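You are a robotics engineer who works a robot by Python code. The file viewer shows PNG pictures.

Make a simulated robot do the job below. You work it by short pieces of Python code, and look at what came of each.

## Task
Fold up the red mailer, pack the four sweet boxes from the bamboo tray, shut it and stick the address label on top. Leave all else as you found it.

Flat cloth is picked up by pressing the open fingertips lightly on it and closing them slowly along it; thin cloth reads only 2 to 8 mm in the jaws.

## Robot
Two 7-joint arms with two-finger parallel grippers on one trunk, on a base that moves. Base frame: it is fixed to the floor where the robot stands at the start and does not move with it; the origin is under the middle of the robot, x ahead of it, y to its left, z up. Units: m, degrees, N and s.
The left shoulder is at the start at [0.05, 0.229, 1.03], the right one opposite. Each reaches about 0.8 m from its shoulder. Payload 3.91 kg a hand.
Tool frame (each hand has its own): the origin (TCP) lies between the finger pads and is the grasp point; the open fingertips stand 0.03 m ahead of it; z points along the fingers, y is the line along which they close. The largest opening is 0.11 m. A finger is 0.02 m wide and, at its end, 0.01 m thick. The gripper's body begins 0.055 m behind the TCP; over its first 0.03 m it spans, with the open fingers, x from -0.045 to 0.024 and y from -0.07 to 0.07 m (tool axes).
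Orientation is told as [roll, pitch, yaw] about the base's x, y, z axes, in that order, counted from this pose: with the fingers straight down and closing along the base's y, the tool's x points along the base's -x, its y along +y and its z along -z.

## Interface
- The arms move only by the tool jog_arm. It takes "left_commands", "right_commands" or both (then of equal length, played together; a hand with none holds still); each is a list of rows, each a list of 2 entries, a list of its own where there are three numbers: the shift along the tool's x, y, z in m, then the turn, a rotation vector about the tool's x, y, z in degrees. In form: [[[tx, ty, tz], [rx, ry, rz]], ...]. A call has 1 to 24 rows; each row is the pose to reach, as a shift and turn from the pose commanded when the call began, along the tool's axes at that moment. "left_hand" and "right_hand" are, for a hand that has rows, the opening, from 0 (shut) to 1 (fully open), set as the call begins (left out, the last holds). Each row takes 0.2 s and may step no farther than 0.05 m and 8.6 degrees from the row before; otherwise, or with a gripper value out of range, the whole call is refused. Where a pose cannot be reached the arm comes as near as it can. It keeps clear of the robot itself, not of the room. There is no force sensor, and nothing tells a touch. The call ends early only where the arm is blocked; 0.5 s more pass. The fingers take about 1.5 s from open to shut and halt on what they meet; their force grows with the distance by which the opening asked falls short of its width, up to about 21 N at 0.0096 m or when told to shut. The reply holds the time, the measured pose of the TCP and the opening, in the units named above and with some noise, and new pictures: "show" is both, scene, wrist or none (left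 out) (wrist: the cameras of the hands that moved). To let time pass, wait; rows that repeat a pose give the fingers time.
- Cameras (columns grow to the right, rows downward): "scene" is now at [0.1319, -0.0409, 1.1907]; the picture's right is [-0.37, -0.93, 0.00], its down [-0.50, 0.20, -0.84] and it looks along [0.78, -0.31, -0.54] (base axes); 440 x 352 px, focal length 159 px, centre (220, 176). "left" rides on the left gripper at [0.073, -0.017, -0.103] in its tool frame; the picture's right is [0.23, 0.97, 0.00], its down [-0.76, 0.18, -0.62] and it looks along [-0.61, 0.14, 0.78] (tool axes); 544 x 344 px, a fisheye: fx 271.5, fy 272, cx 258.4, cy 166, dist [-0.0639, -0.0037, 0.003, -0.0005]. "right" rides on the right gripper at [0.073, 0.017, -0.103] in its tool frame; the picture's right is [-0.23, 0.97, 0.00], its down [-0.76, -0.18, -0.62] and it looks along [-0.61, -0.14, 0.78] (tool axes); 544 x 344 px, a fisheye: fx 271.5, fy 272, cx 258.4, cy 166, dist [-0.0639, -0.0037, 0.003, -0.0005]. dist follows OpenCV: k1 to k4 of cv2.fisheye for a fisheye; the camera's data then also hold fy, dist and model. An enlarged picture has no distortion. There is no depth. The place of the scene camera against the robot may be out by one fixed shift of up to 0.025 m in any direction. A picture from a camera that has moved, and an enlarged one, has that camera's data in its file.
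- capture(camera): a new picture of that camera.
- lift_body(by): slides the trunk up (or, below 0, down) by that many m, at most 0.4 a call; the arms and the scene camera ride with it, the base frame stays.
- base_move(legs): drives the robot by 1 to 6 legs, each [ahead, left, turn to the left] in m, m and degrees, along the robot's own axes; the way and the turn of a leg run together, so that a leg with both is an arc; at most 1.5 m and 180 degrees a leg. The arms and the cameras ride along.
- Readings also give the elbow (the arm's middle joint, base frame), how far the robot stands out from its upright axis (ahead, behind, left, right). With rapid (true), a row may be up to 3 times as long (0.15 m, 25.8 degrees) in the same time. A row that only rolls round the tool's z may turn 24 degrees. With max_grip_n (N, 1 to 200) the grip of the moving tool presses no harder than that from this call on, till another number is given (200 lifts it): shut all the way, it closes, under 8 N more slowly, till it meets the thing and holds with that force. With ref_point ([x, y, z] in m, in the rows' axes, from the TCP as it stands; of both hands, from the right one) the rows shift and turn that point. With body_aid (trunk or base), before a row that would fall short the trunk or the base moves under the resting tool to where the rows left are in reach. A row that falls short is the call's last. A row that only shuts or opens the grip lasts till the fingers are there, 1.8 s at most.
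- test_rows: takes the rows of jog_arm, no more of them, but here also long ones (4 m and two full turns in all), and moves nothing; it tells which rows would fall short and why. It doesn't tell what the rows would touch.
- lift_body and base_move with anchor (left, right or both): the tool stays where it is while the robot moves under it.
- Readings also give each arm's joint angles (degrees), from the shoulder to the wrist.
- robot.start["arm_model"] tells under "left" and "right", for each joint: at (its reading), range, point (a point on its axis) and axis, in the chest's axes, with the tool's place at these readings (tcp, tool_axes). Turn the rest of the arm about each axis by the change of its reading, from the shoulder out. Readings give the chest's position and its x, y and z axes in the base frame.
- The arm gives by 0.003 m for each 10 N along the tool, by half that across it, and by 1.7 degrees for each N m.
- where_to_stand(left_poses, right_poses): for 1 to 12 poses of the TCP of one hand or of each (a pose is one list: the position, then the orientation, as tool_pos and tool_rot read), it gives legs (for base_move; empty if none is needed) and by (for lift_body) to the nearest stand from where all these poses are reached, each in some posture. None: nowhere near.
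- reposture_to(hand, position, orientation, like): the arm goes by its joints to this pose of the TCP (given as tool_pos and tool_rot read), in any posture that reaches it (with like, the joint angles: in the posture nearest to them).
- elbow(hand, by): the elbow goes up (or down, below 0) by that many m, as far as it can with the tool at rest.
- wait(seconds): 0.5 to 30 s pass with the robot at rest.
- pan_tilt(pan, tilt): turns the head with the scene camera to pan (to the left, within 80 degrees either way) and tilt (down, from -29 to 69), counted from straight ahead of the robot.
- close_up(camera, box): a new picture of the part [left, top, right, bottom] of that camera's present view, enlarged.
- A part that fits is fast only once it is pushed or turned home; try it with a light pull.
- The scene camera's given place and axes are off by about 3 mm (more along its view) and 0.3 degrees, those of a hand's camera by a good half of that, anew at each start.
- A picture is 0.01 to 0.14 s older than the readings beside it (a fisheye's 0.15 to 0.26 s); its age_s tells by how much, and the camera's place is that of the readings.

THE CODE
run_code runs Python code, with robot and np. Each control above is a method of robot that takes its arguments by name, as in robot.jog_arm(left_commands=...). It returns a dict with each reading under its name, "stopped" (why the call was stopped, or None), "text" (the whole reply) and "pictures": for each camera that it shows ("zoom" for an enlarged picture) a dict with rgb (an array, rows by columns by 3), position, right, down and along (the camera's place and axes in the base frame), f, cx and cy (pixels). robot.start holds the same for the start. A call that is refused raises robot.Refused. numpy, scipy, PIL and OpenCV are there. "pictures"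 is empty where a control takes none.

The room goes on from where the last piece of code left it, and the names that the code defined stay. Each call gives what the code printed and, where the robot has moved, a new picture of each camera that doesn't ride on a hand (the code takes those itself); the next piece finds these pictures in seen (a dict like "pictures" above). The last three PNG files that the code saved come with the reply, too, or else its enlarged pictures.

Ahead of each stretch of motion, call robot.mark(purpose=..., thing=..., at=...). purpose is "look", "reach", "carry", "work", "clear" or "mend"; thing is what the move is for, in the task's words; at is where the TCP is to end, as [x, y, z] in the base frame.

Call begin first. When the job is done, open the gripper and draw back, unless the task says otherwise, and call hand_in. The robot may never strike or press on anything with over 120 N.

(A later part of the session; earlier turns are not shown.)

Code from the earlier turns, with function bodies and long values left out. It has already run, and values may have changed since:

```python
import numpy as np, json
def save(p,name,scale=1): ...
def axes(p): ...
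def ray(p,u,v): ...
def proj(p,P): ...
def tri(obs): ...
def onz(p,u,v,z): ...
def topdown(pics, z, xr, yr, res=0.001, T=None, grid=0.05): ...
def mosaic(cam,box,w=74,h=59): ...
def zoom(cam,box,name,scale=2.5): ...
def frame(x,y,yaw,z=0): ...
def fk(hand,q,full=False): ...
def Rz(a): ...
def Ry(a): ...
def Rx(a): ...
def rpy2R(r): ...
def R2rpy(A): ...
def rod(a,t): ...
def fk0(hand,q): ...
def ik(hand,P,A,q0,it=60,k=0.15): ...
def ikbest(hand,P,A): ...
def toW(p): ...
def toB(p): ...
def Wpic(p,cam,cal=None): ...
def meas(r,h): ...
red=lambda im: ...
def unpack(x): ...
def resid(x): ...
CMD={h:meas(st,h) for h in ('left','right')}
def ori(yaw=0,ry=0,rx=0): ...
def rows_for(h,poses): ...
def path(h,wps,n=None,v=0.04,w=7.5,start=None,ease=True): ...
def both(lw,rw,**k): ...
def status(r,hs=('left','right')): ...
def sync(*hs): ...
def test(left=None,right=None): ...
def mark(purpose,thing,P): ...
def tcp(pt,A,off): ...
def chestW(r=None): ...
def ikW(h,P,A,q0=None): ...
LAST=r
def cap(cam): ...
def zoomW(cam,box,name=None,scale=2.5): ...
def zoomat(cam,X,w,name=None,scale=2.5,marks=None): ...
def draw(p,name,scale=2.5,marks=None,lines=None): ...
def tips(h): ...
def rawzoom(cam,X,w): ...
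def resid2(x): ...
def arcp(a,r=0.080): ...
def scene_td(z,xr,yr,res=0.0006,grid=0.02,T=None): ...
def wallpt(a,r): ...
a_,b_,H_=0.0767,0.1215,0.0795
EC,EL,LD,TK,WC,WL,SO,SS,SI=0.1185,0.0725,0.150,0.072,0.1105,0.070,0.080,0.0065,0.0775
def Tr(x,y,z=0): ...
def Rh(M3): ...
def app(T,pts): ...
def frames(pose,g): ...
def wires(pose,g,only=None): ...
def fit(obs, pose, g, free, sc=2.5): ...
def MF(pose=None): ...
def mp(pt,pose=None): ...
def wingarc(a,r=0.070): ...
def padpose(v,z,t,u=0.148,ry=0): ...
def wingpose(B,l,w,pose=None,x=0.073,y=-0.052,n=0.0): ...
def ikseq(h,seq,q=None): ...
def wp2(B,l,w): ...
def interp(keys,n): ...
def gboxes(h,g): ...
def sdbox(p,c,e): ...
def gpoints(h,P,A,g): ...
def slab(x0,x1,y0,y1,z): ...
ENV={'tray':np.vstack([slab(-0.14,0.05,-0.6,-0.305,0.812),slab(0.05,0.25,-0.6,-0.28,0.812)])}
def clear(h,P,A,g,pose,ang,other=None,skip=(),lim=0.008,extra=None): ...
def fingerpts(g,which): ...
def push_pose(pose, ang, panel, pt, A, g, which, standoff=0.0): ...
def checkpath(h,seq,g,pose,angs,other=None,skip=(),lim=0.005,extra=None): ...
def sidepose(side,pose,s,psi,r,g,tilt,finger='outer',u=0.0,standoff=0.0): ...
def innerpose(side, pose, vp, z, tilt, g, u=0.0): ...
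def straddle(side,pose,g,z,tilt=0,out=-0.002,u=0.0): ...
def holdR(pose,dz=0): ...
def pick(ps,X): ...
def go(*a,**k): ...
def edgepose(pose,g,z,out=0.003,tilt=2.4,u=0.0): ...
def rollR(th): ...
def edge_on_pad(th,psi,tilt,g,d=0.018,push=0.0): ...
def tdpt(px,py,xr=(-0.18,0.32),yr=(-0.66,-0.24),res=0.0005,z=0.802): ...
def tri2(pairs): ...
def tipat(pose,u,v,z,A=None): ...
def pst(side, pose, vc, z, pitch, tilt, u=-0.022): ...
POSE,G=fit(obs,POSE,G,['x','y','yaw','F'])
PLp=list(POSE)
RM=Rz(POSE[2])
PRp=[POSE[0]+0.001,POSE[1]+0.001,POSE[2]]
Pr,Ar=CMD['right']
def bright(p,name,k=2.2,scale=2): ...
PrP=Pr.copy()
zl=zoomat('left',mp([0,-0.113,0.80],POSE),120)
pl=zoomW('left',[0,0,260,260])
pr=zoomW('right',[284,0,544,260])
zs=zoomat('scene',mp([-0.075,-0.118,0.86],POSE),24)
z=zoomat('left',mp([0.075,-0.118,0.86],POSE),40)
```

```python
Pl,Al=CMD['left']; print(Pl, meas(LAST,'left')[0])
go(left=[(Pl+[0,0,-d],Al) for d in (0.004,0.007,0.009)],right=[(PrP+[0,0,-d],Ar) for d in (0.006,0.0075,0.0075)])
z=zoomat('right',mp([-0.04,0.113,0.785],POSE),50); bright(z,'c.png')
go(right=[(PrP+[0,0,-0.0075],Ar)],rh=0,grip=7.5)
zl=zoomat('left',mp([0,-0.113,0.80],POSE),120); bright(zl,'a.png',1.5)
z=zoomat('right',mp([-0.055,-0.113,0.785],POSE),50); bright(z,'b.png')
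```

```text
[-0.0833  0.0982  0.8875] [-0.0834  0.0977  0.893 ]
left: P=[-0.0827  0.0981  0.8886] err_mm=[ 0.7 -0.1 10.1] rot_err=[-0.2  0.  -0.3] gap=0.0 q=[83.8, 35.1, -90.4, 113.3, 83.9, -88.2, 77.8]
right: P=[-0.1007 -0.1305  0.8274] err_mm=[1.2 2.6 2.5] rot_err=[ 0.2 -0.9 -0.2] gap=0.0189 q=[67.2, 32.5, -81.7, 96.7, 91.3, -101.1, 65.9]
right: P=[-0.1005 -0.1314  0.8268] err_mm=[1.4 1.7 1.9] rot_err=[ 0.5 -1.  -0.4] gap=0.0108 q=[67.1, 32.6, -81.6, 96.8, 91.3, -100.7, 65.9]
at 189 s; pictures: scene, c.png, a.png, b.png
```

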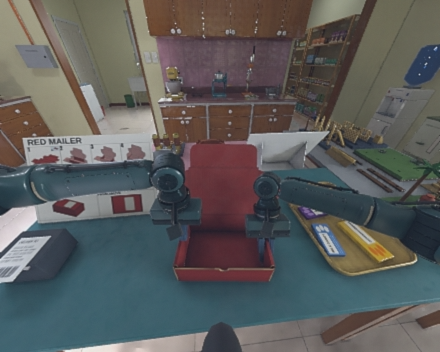

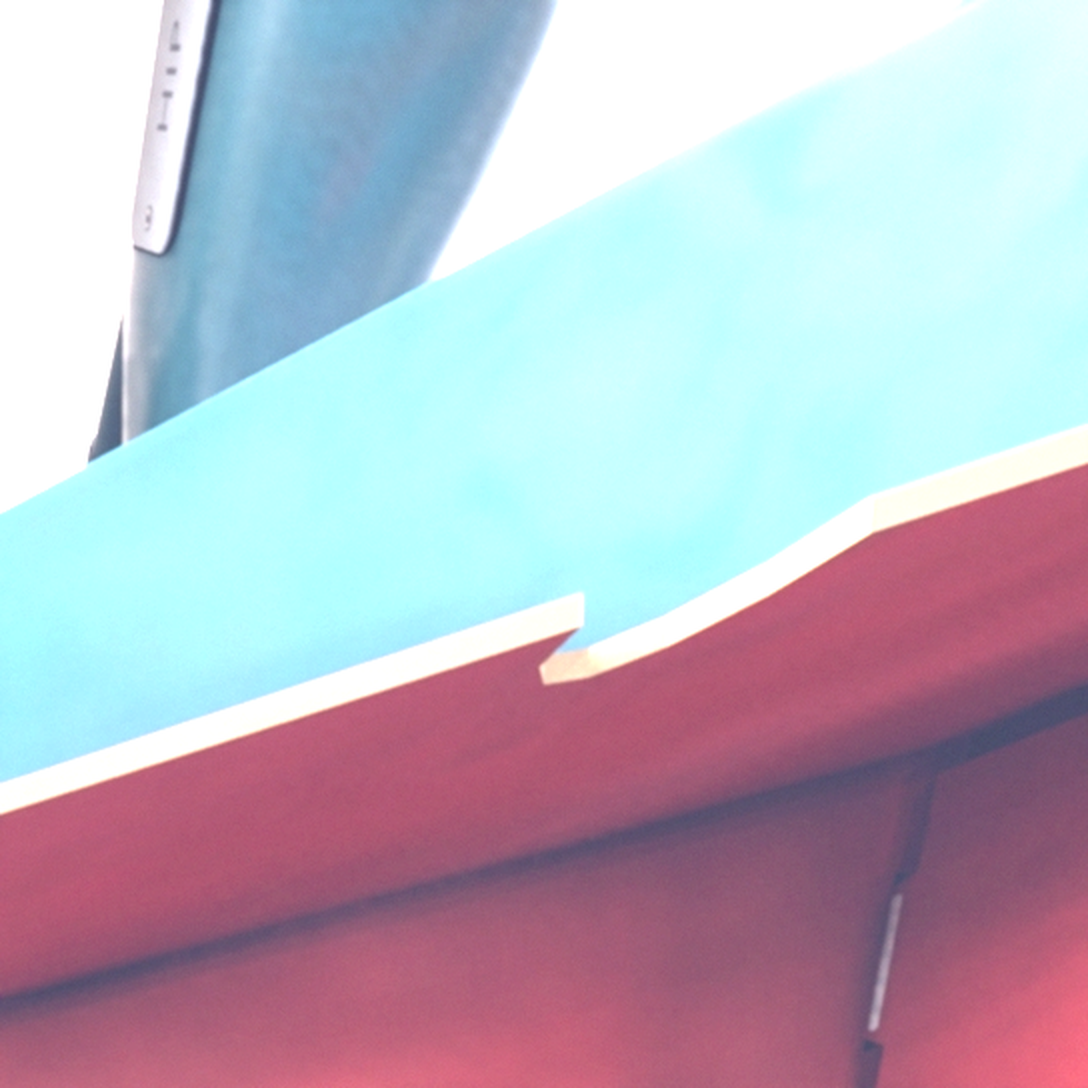

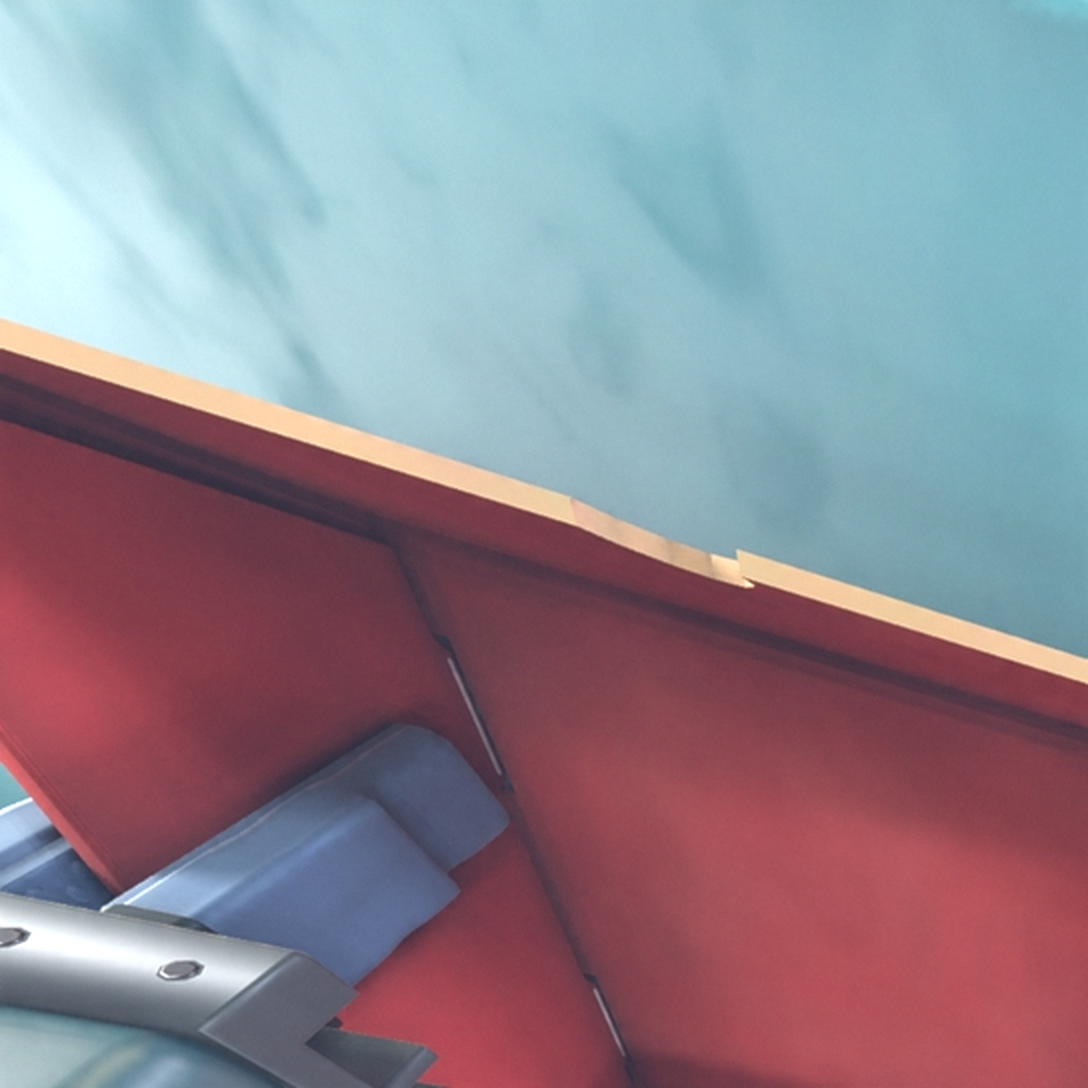

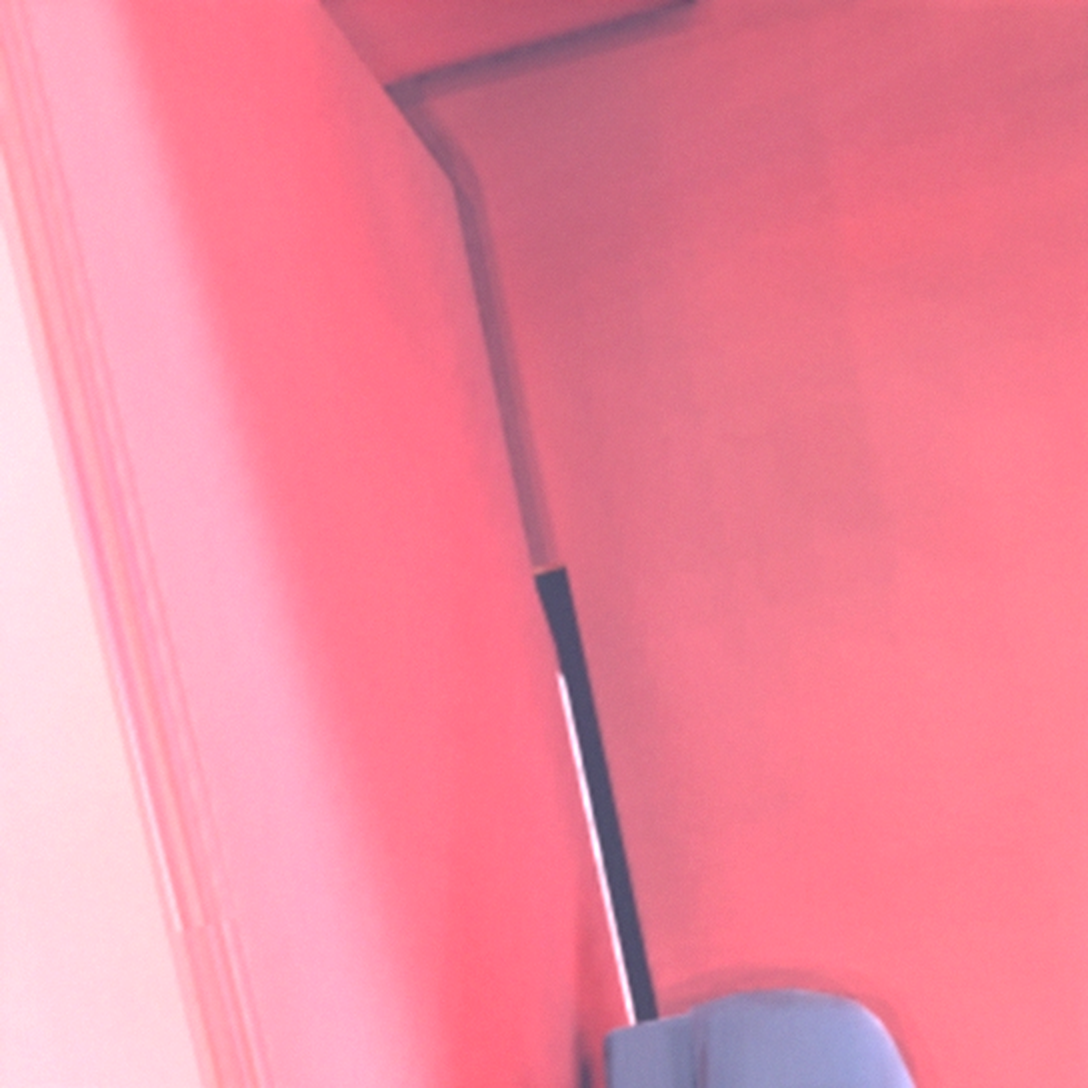

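```python
zs=zoomat('scene',mp([-0.075,0.118,0.86],POSE),24); bright(zs,'a.png',1.3,2.5)
Pm,Am=meas(LAST,'left'); tipc=Pm+Am@[0,0,0.03]
zb=zoomat('left',tipc+[-0.03,0,0],130); draw(zb,'b.png',2,marks=tips('left'))
zs=zoomat('scene',[-0.08,0.0,0.82],140); draw(zs,'c.png',2.5,lines=wires(POSE,G,['F','B']))
print(LAST['left_finger_gap'],LAST['text'])
```

```text
0.0 time_s: 188.9
left_tool_pos: [0.6428, -0.4664, 0.8885]
left_tool_rot: [-0.2, 0.0, -22.5]
left_finger_gap: 0.0
left_joint angles: [83.8, 35.1, -90.4, 113.2, 84.0, -88.2, 77.8]
left_elbow: [0.6782, -0.1701, 1.0899]
right_tool_pos: [0.5401, -0.6723, 0.8268]
right_tool_rot: [-2.7, 24.0, -24.0]
right_finger_gap: 0.0108
right_joint angles: [67.1, 32.6, -81.6, 96.8, 91.3, -100.7, 65.9]
right_elbow: [0.379, -0.8789, 1.0159]
right joints allow a turn about the tool's z of: [100.0, -230.0]
trunk travel left (down, up): [-0.339, 0.164]
robot x, y, heading: [0.2418, -0.4147, -22.2]
stands out: [0.507, 0.295, 0.447, 0.443]
chest position: [0.2394, -0.412, 1.118]
chest axes: [[0.9264, -0.3764, 0.0024], [0.3764, 0.9264, 0.0002], [-0.0023, 0.0007, 1.0]]
head pan, tilt: [0.0, 36.0]
at 189 s; pictures: a.png, b.png, c.png
```

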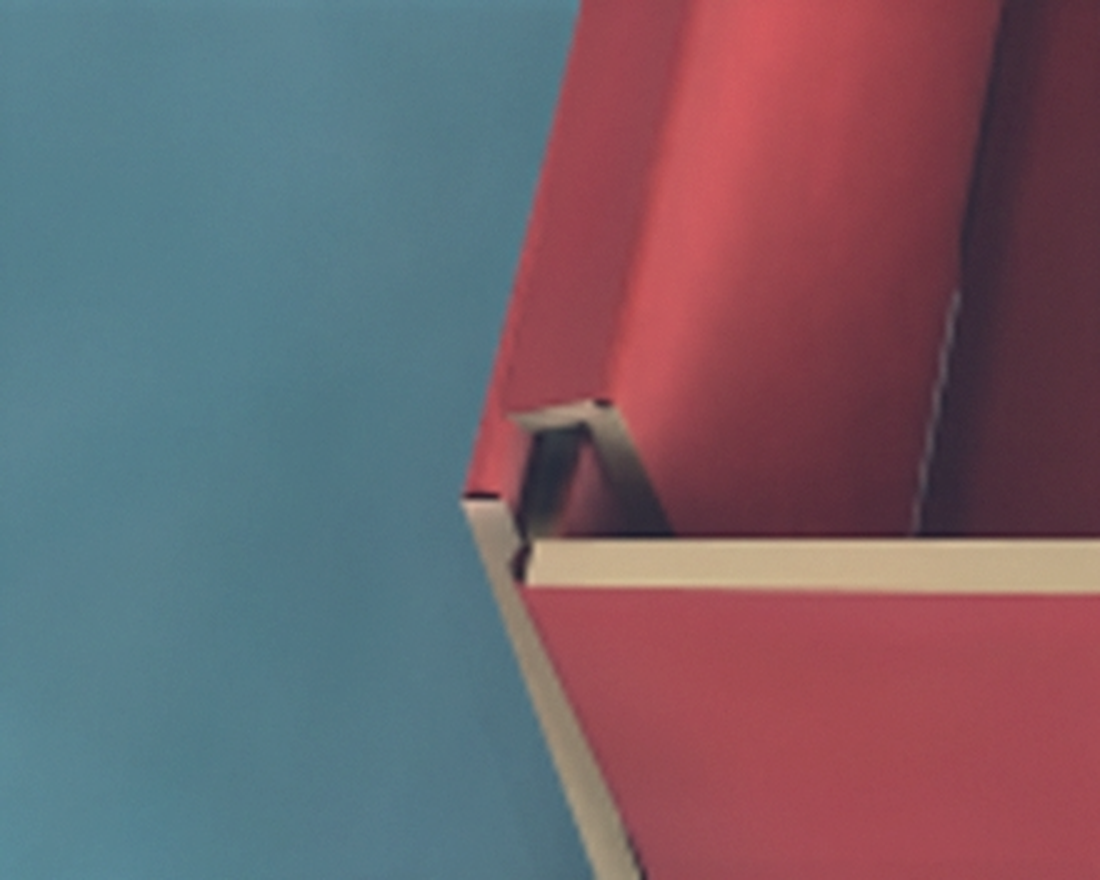

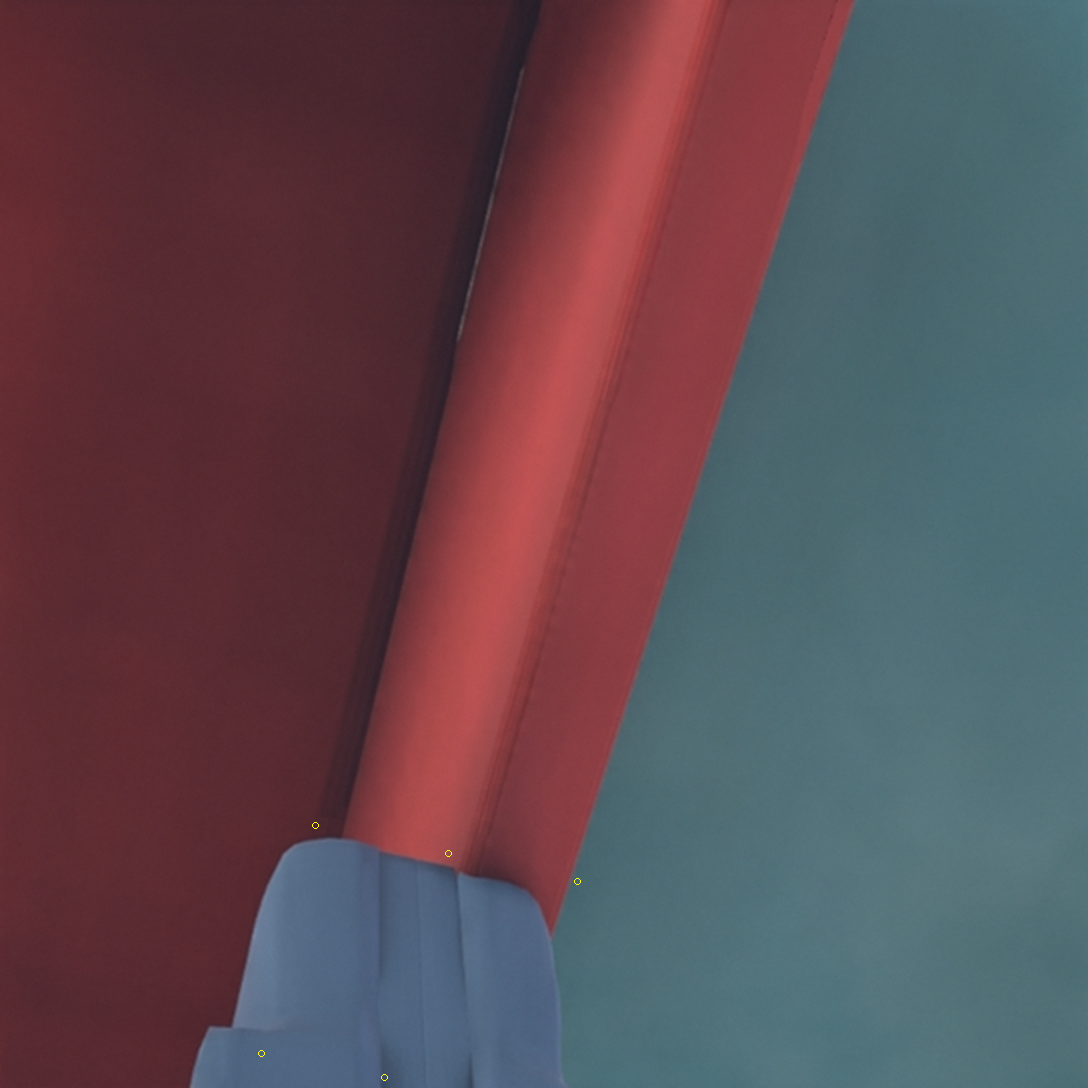

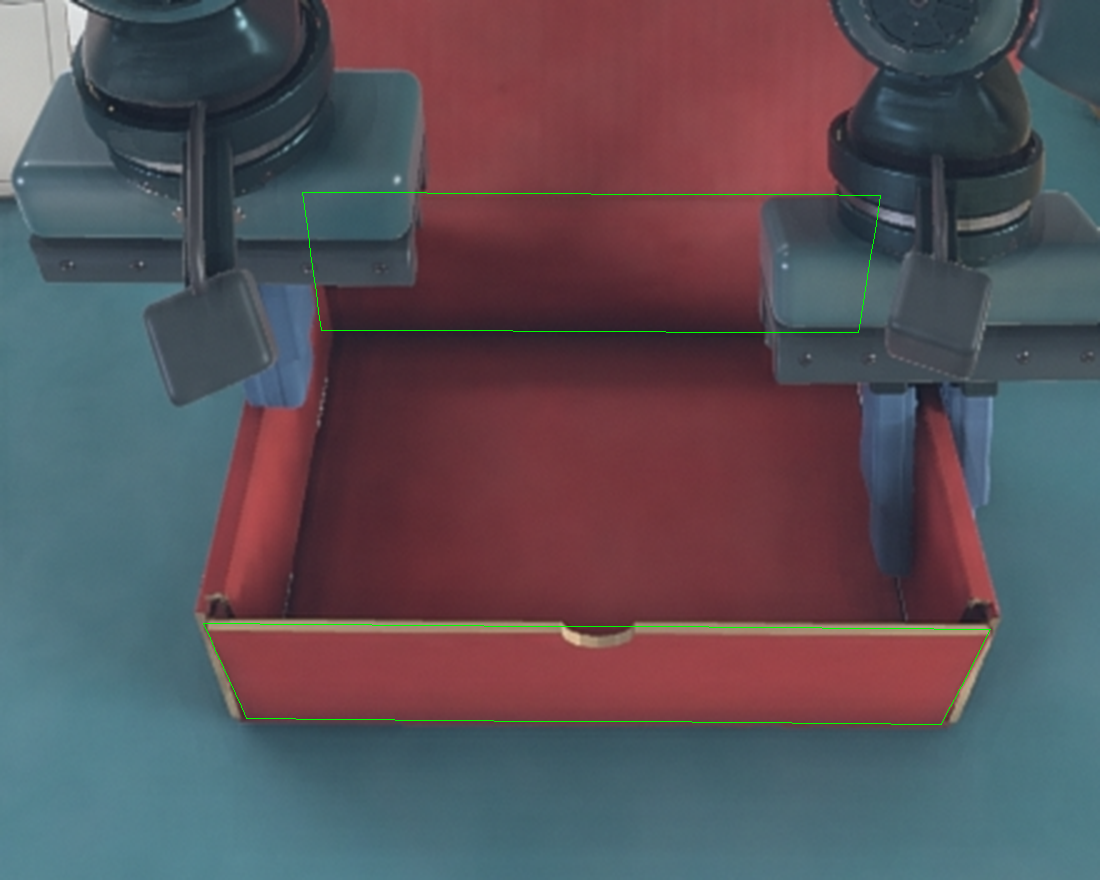

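```python
zs=zoomat('scene',[0.03,-0.015,0.96],170); draw(zs,'a.png',2.5,lines=wires(POSE,G,['lid','wL','wR','tuck','B']))
draw(zs,'b.png',2.5)
pl=zoomW('left',[0,84,260,344]); draw(pl,'c.png',2,lines=wires(PLp,G,['lid','wL','wR','tuck','B']))
print(G); print({k:(np.round(v.min(0),3),np.round(v.max(0),3)) for k,v in ENV.items()})
```

```text
{'F': np.float64(86.74558758000292), 'B': np.float64(82.87192989875516), 'wR': np.float64(-2.9927681376512223), 'lid': np.float64(-28.065191939519472), 'tuck': np.float64(9.307554278078713), 'wL': np.float64(-0.328139026971739), 'eBR': 90, 'eFR': 90, 'sR': np.float64(87.09902905235333), 'tR': np.float64(66.53768085454067), 'iR': np.float64(68.15570723370995), 'eBL': 92, 'eFL': 93, 'sL': np.float64(90.63041632753453), 'tL': np.float64(67.31169667728399), 'iL': np.float64(112.05788699518148)}
{'tray': (array([-0.14 , -0.6  ,  0.812]), array([ 0.242, -0.288,  0.812])), 'card': (array([0.026, 0.229, 0.78 ]), array([0.153, 0.653, 1.076])), 'disp': (array([-0.19 ,  0.445,  0.83 ]), array([-0.046,  0.573,  0.862]))}
at 189 s; pictures: a.png, b.png, c.png
```

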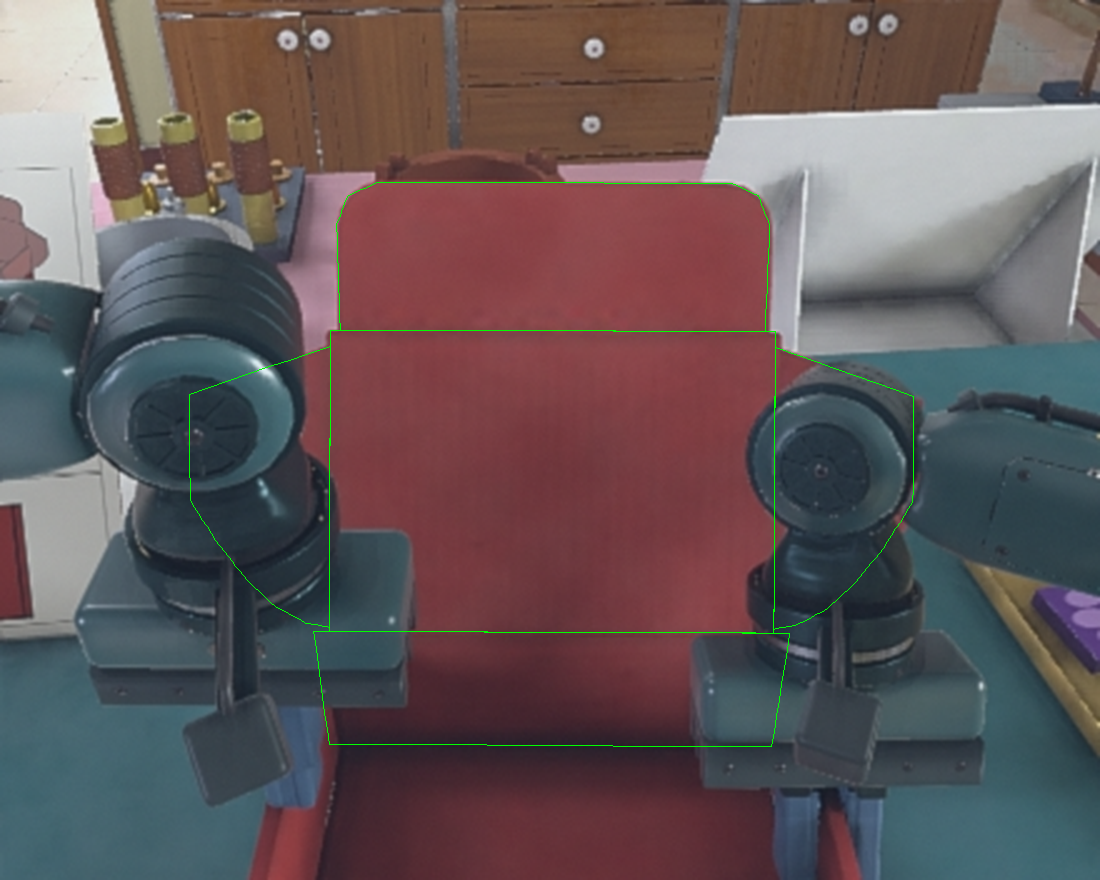

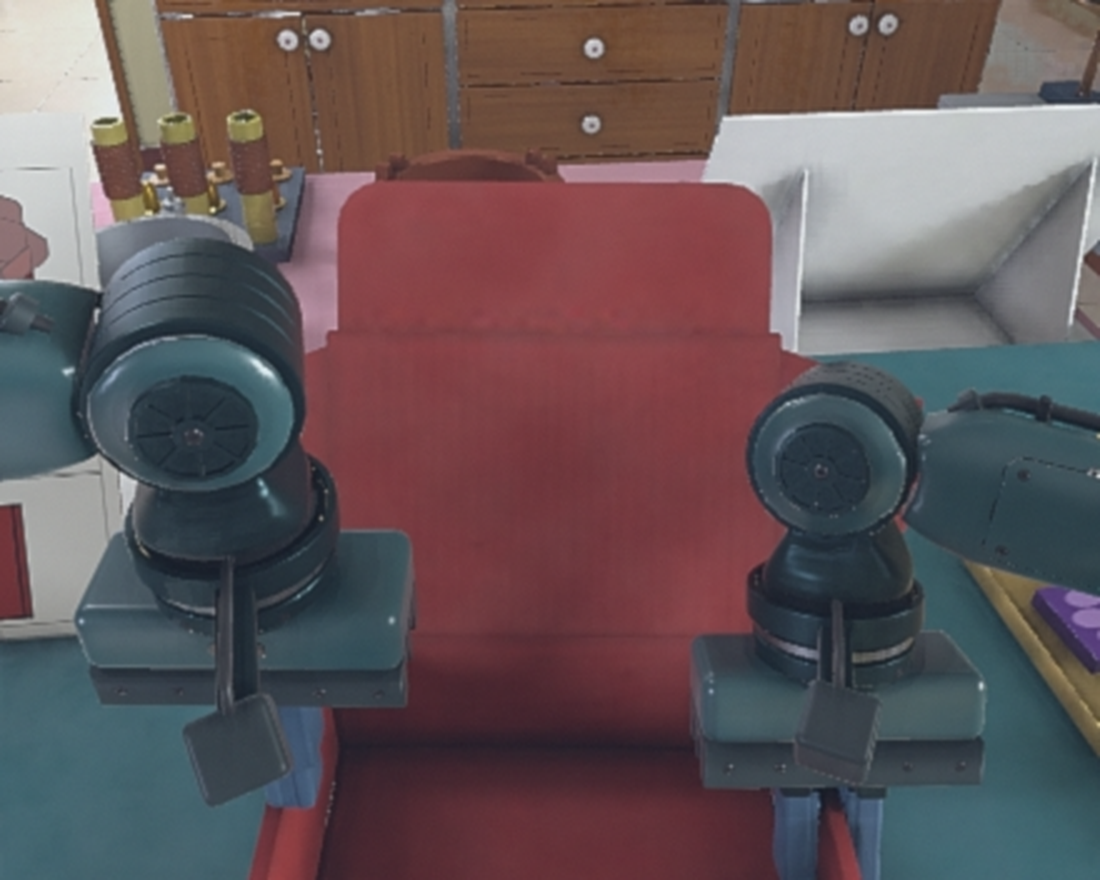

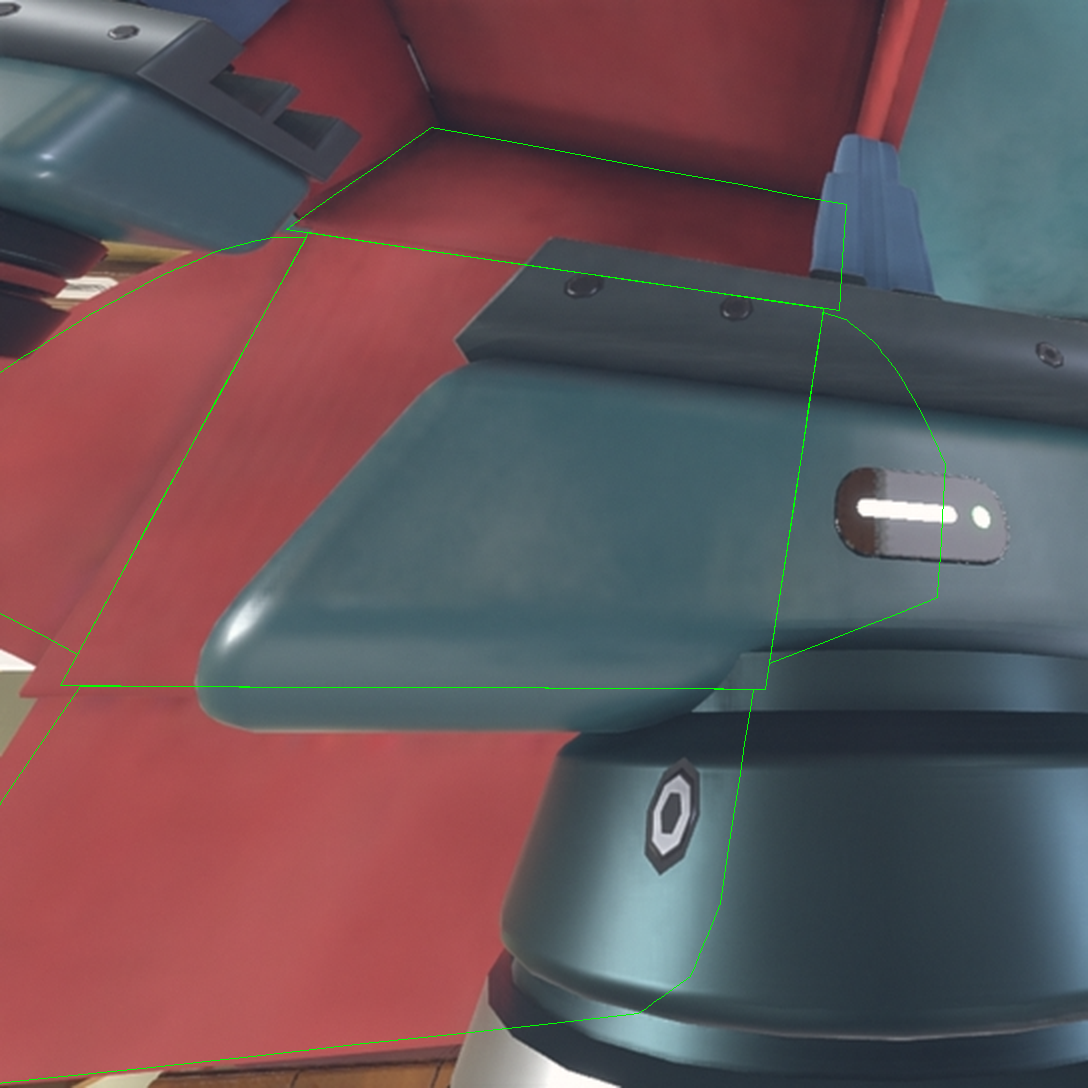

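```python
print(H_,LD,WC,EC,a_,b_)
Xr=tri([(zs,780/2.5,335/2.5),(pl,22/2,693/2)]); print('lid top right',Xr)
print('wing root',tri([(zs,782/2.5,349/2.5),(pl,36/2,668/2)]))
f=frames(POSE,G); print(app(f['lid'],[(0.15,-0.1105),(0.142,-0.1105),(0,-0.1105)]))
z=zoomat('left',mp([0.085,-0.113,0.86],POSE),60); draw(z,'a.png',2,lines=wires(PLp,G,['lid','B','wR']))
zz=zoomW('left',[0,200,144,344]); draw(zz,'b.png',2,lines=wires(PLp,G,['lid','wR','tuck']))
zr=zoomW('right',[284,84,544,344]); draw(zr,'c.png',2,lines=wires(PRp,G,['lid','wL','tuck','B']))
```

```text
0.0795 0.15 0.1105 0.1185 0.0767 0.1215
lid top right (array([ 0.0814, -0.1273,  0.985 ]), [0.0005, 0.0005])
wing root (array([ 0.0779, -0.1279,  0.9798]), [0.0002, 0.0002])
[[ 0.0886 -0.1264  0.983 ]
 [ 0.084  -0.1264  0.9764]
 [ 0.0021 -0.1259  0.8604]]
at 189 s; pictures: a.png, b.png, c.png
```

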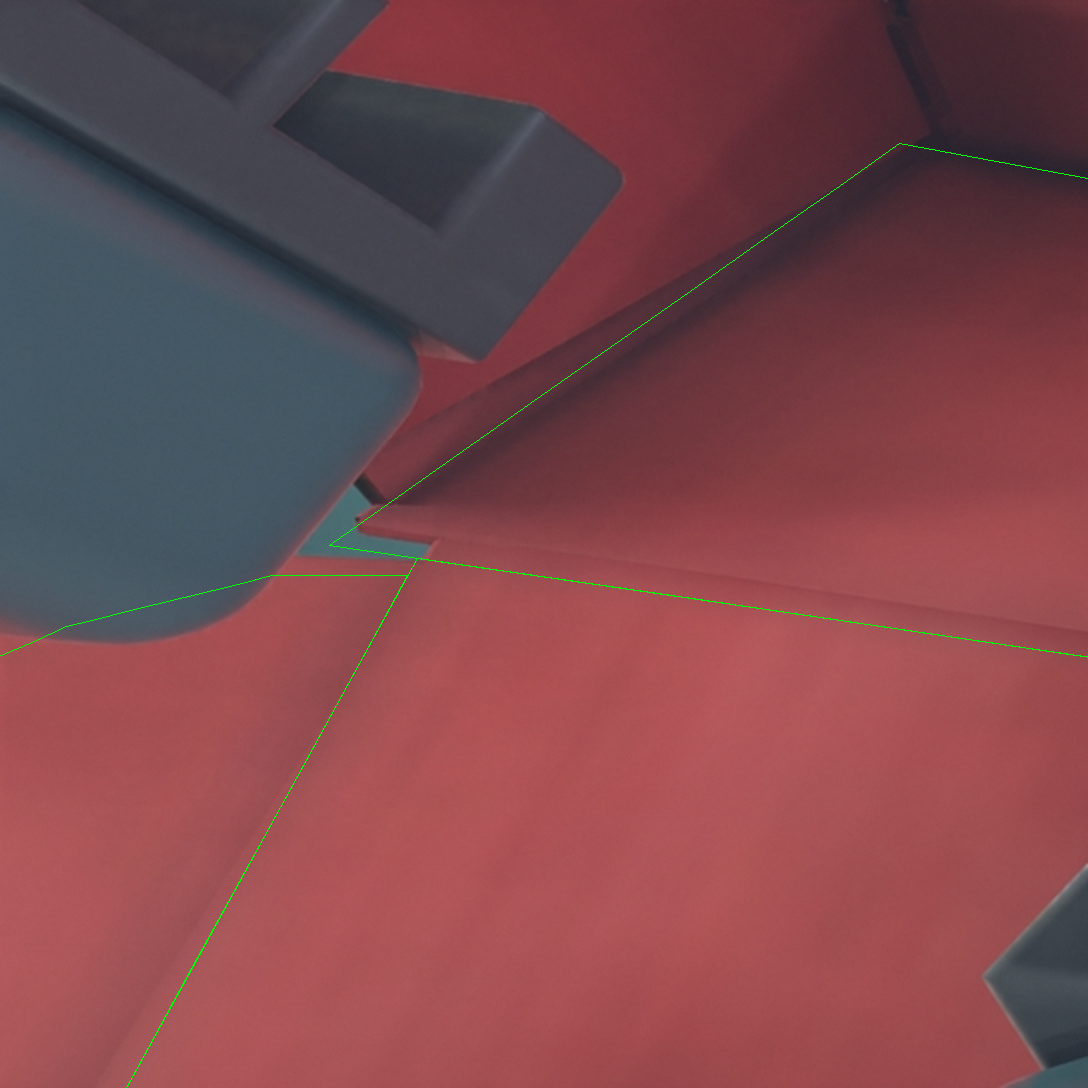

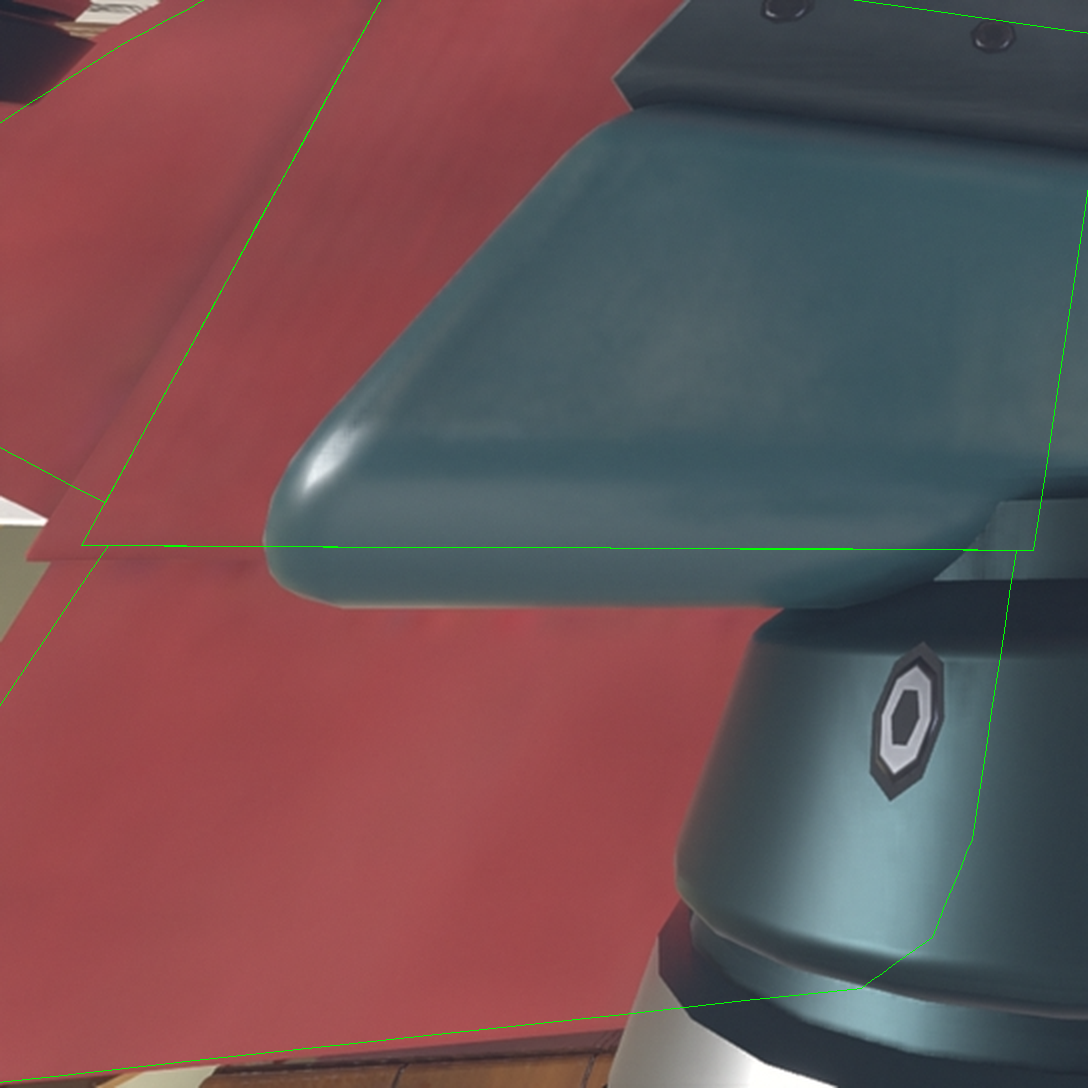

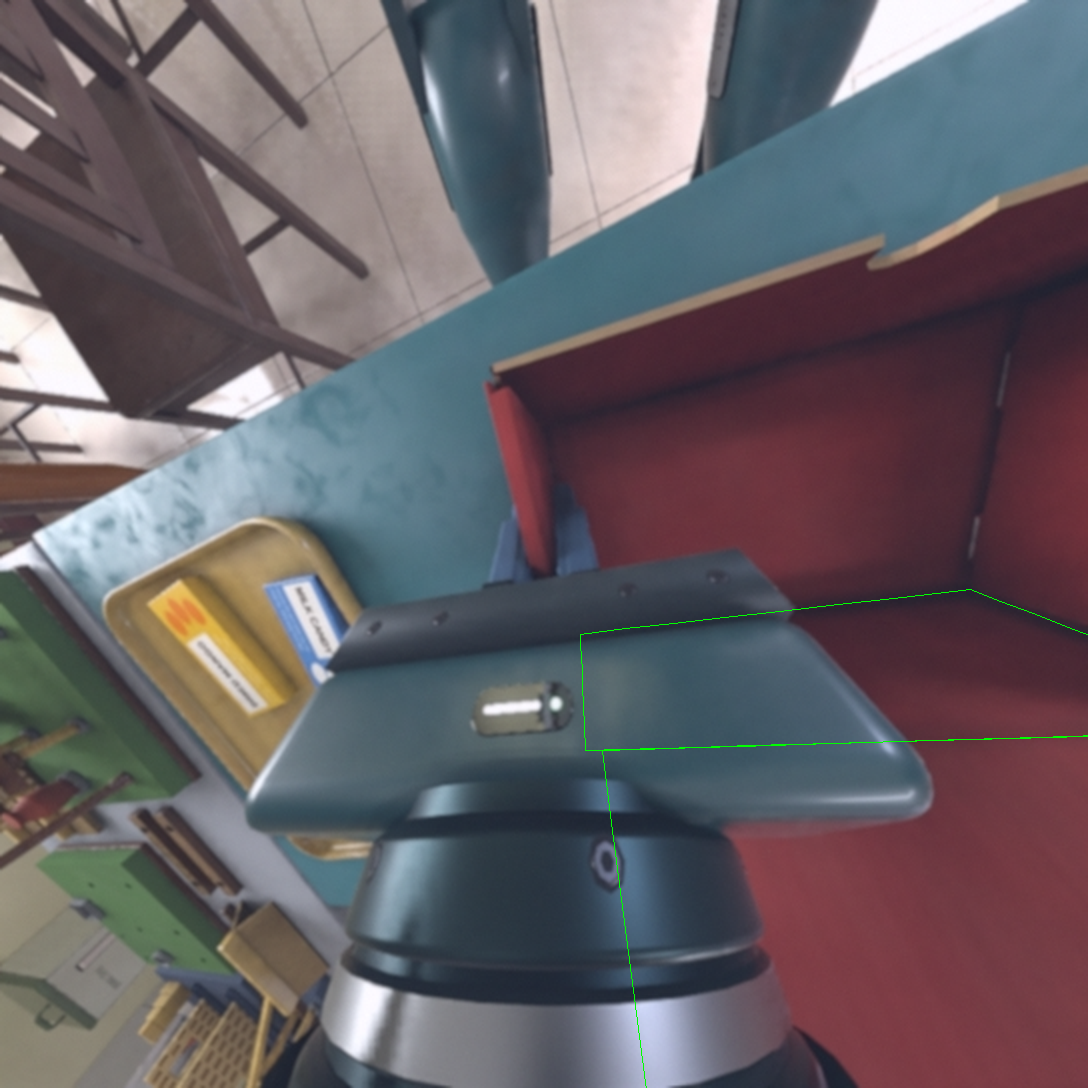

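```python
H_=0.078; G.update(B=83.5,lid=-25.5,sR=90,tR=72,iR=108,sL=90,tL=72,iL=108,wR=-2)
print(app(frames(POSE,G)['lid'],[(0.15,-0.1105,0.0013)]))
def wingpose(side,pose,g,gam=45,pt=(0.092,0.050),back=0.0,off=0.0):
    sg=1 if side=='L' else -1; T=frames(pose,g)['w'+side]; c,s=np.cos(np.radians(gam)),np.sin(np.radians(gam))
    z=T[:3,:3]@[-c,-sg*s,0]; x=T[:3,:3]@[-s,sg*c,0]; A=np.c_[x,np.cross(z,x),z]
    return (app(T,[(pt[0],sg*pt[1],off)])[0]-(0.03+back)*z,A)
Pw=wingpose('R',PRp,G); Pw0=wingpose('R',PRp,G,back=0.05)
Pr,Ar=CMD['right']
up=[(PrP+[0,0,-0.003],Ar),(PrP+[0,0,0.012],Ar),(PrP+[0,0,0.045],Ar),(PrP+[0,-0.002,0.078],Ar)]
mid=(np.array([-0.035,-0.225,0.975]),RM@ori(45,ry=26,rx=18))
ap=path('right',[mid,Pw0],start=up[-1],w=8.2)
checkpath('right',up[2:]+ap,0.03,PRp,G,(*meas(LAST,'left'),0),lim=0.012)
G1={**G,'B':89.5,'lid':-17}
tw=[{**G1,'wR':w} for w in (0,30,60,90,110,128)]
twp=[wingpose('R',PRp,g) for g in tw]
AL25=RM@ori(0,rx=-25); HL=(tcp(mp([0,0.1175,0.860],PLp),AL25,[0,0.0085,0.0285]),AL25)
checkpath('right',twp,0.003,PRp,tw,(*HL,0),skip=('wR',),lim=0.02)
print(len(ap),Pw0[0],Pw[0]); test(right=up+ap+[Pw]); 
for x in ikseq('right',[Pw0,Pw]+twp): print(x)
print(robot.test_rows(right_commands=rows_for('right',[up[-1],mid,Pw0,Pw]+twp))['text'])
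```

```text
[[ 0.0795 -0.1264  0.9869]]
right 0 ['f+tip/tR:10', 'f+tip/iR:9']
right 13 ['f-tip/wR:12']
14 [ 0.0833 -0.2319  0.983 ] [ 0.0637 -0.1964  0.9537]
TEST 19 every row is in reach
(array([  82.,   26.,  -66.,   29.,  120., -114.,  -64.]), np.float64(0.0), 1)
(array([  75.,   31.,  -65.,   47.,  123., -105.,  -56.]), np.float64(0.0), 10)
(array([ 69.,  45., -60.,  76., 119., -91., -52.]), np.float64(0.0), 24)
(array([ 68.,  58., -60., 105., 104., -72., -12.]), np.float64(0.0), 39)
(array([ 79.,  58., -71., 123.,  79., -72.,  39.]), np.float64(0.0), 21)
(array([101.,  41., -93., 124.,  71., -86.,  85.]), np.float64(0.0), 20)
(array([ 111.,   25., -106.,  115.,   80.,  -90.,  107.]), np.float64(0.0), 25)
(array([ 115.,   12., -112.,  102.,   90.,  -94.,  119.]), np.float64(0.0), 21)
every row is in reach
at 189 s; pictures: scene
```

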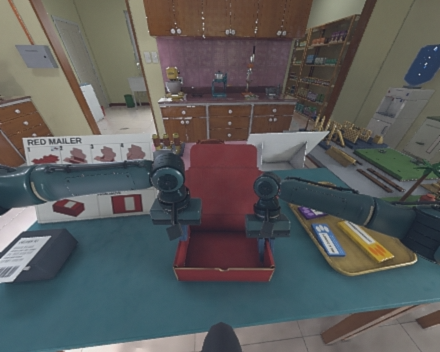

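```python
G['lid']=-26
GAM=55; PT=(0.088,0.047)
Pw=wingpose('R',PRp,G,GAM,PT); Pw0=(Pw[0]+RM@[0,-0.042,0],Pw[1])
mid=(np.array([-0.04,-0.215,0.955]),RM@ori(45,ry=24,rx=22))
ap=path('right',[mid,Pw0],start=up[-1],w=8.3)
checkpath('right',up[2:]+ap,0.03,PRp,G,(*meas(LAST,'left'),0),lim=0.012)
twp=[wingpose('R',PRp,g,GAM,PT) for g in tw]
AL25=RM@ori(0,rx=-28); HL=(tcp(mp([0,0.1175,0.860],PLp),AL25,[0,0.0085,0.0285]),AL25)
checkpath('right',twp,0.003,PRp,tw,(*HL,0),skip=('wR',),lim=0.03)
for x in ikseq('right',[Pw0,Pw]+twp): print(x)
print(len(ap),Pw0[0],Pw[0],[np.round(P-0.135*A[:,2],3) for P,A in twp[-2:]],HL[0]-0.135*HL[1][:,2])
print(robot.test_rows(right_commands=rows_for('right',[up[-1],mid,Pw0,Pw]+twp))['text'])
# tuck sweep against the holding hand
for tk in (30,60,80,104):
    g={**G1,'wR':88,'tuck':tk}; print(tk,clear('right',*wingpose('R',PRp,g,GAM,PT),0.003,PRp,g,skip=('wR',),lim=0.02))
```

```text
right 0 ['f+tip/tR:10', 'f+tip/iR:9']
right 5 ['f+tip/lid:25']
(array([  68.,   35.,  -56.,   45.,  124., -107.,  -59.]), np.float64(0.0), 8)
(array([  66.,   33.,  -54.,   51.,  123., -102.,  -54.]), np.float64(0.0), 13)
(array([ 58.,  45., -47.,  77., 119., -89., -53.]), np.float64(0.0), 26)
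(array([ 51.,  60., -45., 109., 102., -65., -15.]), np.float64(0.0), 35)
(array([ 63.,  60., -58., 129.,  67., -68.,  41.]), np.float64(0.0), 15)
(array([ 94.,  42., -91., 131.,  56., -89.,  90.]), np.float64(0.0), 13)
(array([ 111.,   22., -109.,  120.,   69.,  -93.,  115.]), np.float64(0.0), 22)
(array([ 115.,    8., -116.,  105.,   83.,  -96.,  125.]), np.float64(0.0), 19)
14 [ 0.06   -0.2388  0.9464] [ 0.0603 -0.1968  0.9464] [array([-0.114, -0.062,  1.085]), array([-0.087, -0.012,  1.077])] [-0.0826  0.1719  1.0084]
every row is in reach
30 []
60 []
80 []
104 ['f+mid/tuck:17']
at 189 s; pictures: scene
```

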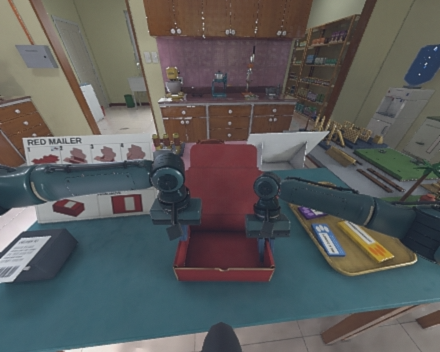

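```python
Pl,Al=CMD['left']
rw=[(PrP+[0,0,-0.006],Ar),(PrP+[0,0,-0.004],Ar)]+up[1:]+ap
mark('reach','right wing of the red mailer lid',Pw[0])
go(left=[(Pl+[0,0,d],Al) for d in (0.004,0.008,0.0105)],right=rw,rh=0.032/0.11,grip=200)
zs=zoomat('scene',[-0.03,-0.08,0.90],170); draw(zs,'a.png',2.5,lines=wires(POSE,G,['lid','wL','wR','tuck','B']))
zr=cap('right'); draw(zr,'b.png',2,lines=wires(PRp,G,['lid','wR','tuck','B']),marks=tips('right'))
zl=zoomat('left',mp([0,-0.113,0.80],POSE),120); bright(zl,'c.png',1.5)
```

```text
left: P=[-0.0829  0.0974  0.8926] err_mm=[ 0.4 -0.8  3.6] rot_err=[-0.2  0.  -0.2] gap=0.0 q=[84.1, 35.2, -90.0, 113.6, 84.3, -88.6, 78.1]
right: P=[ 0.0613 -0.2386  0.948 ] err_mm=[1.3 0.2 1.6] rot_err=[ 0.3 -0.2  0.2] gap=0.0318 q=[70.4, 36.4, -61.0, 45.5, 128.3, -105.0, -60.2]
at 193 s; pictures: scene, a.png, b.png, c.png
```

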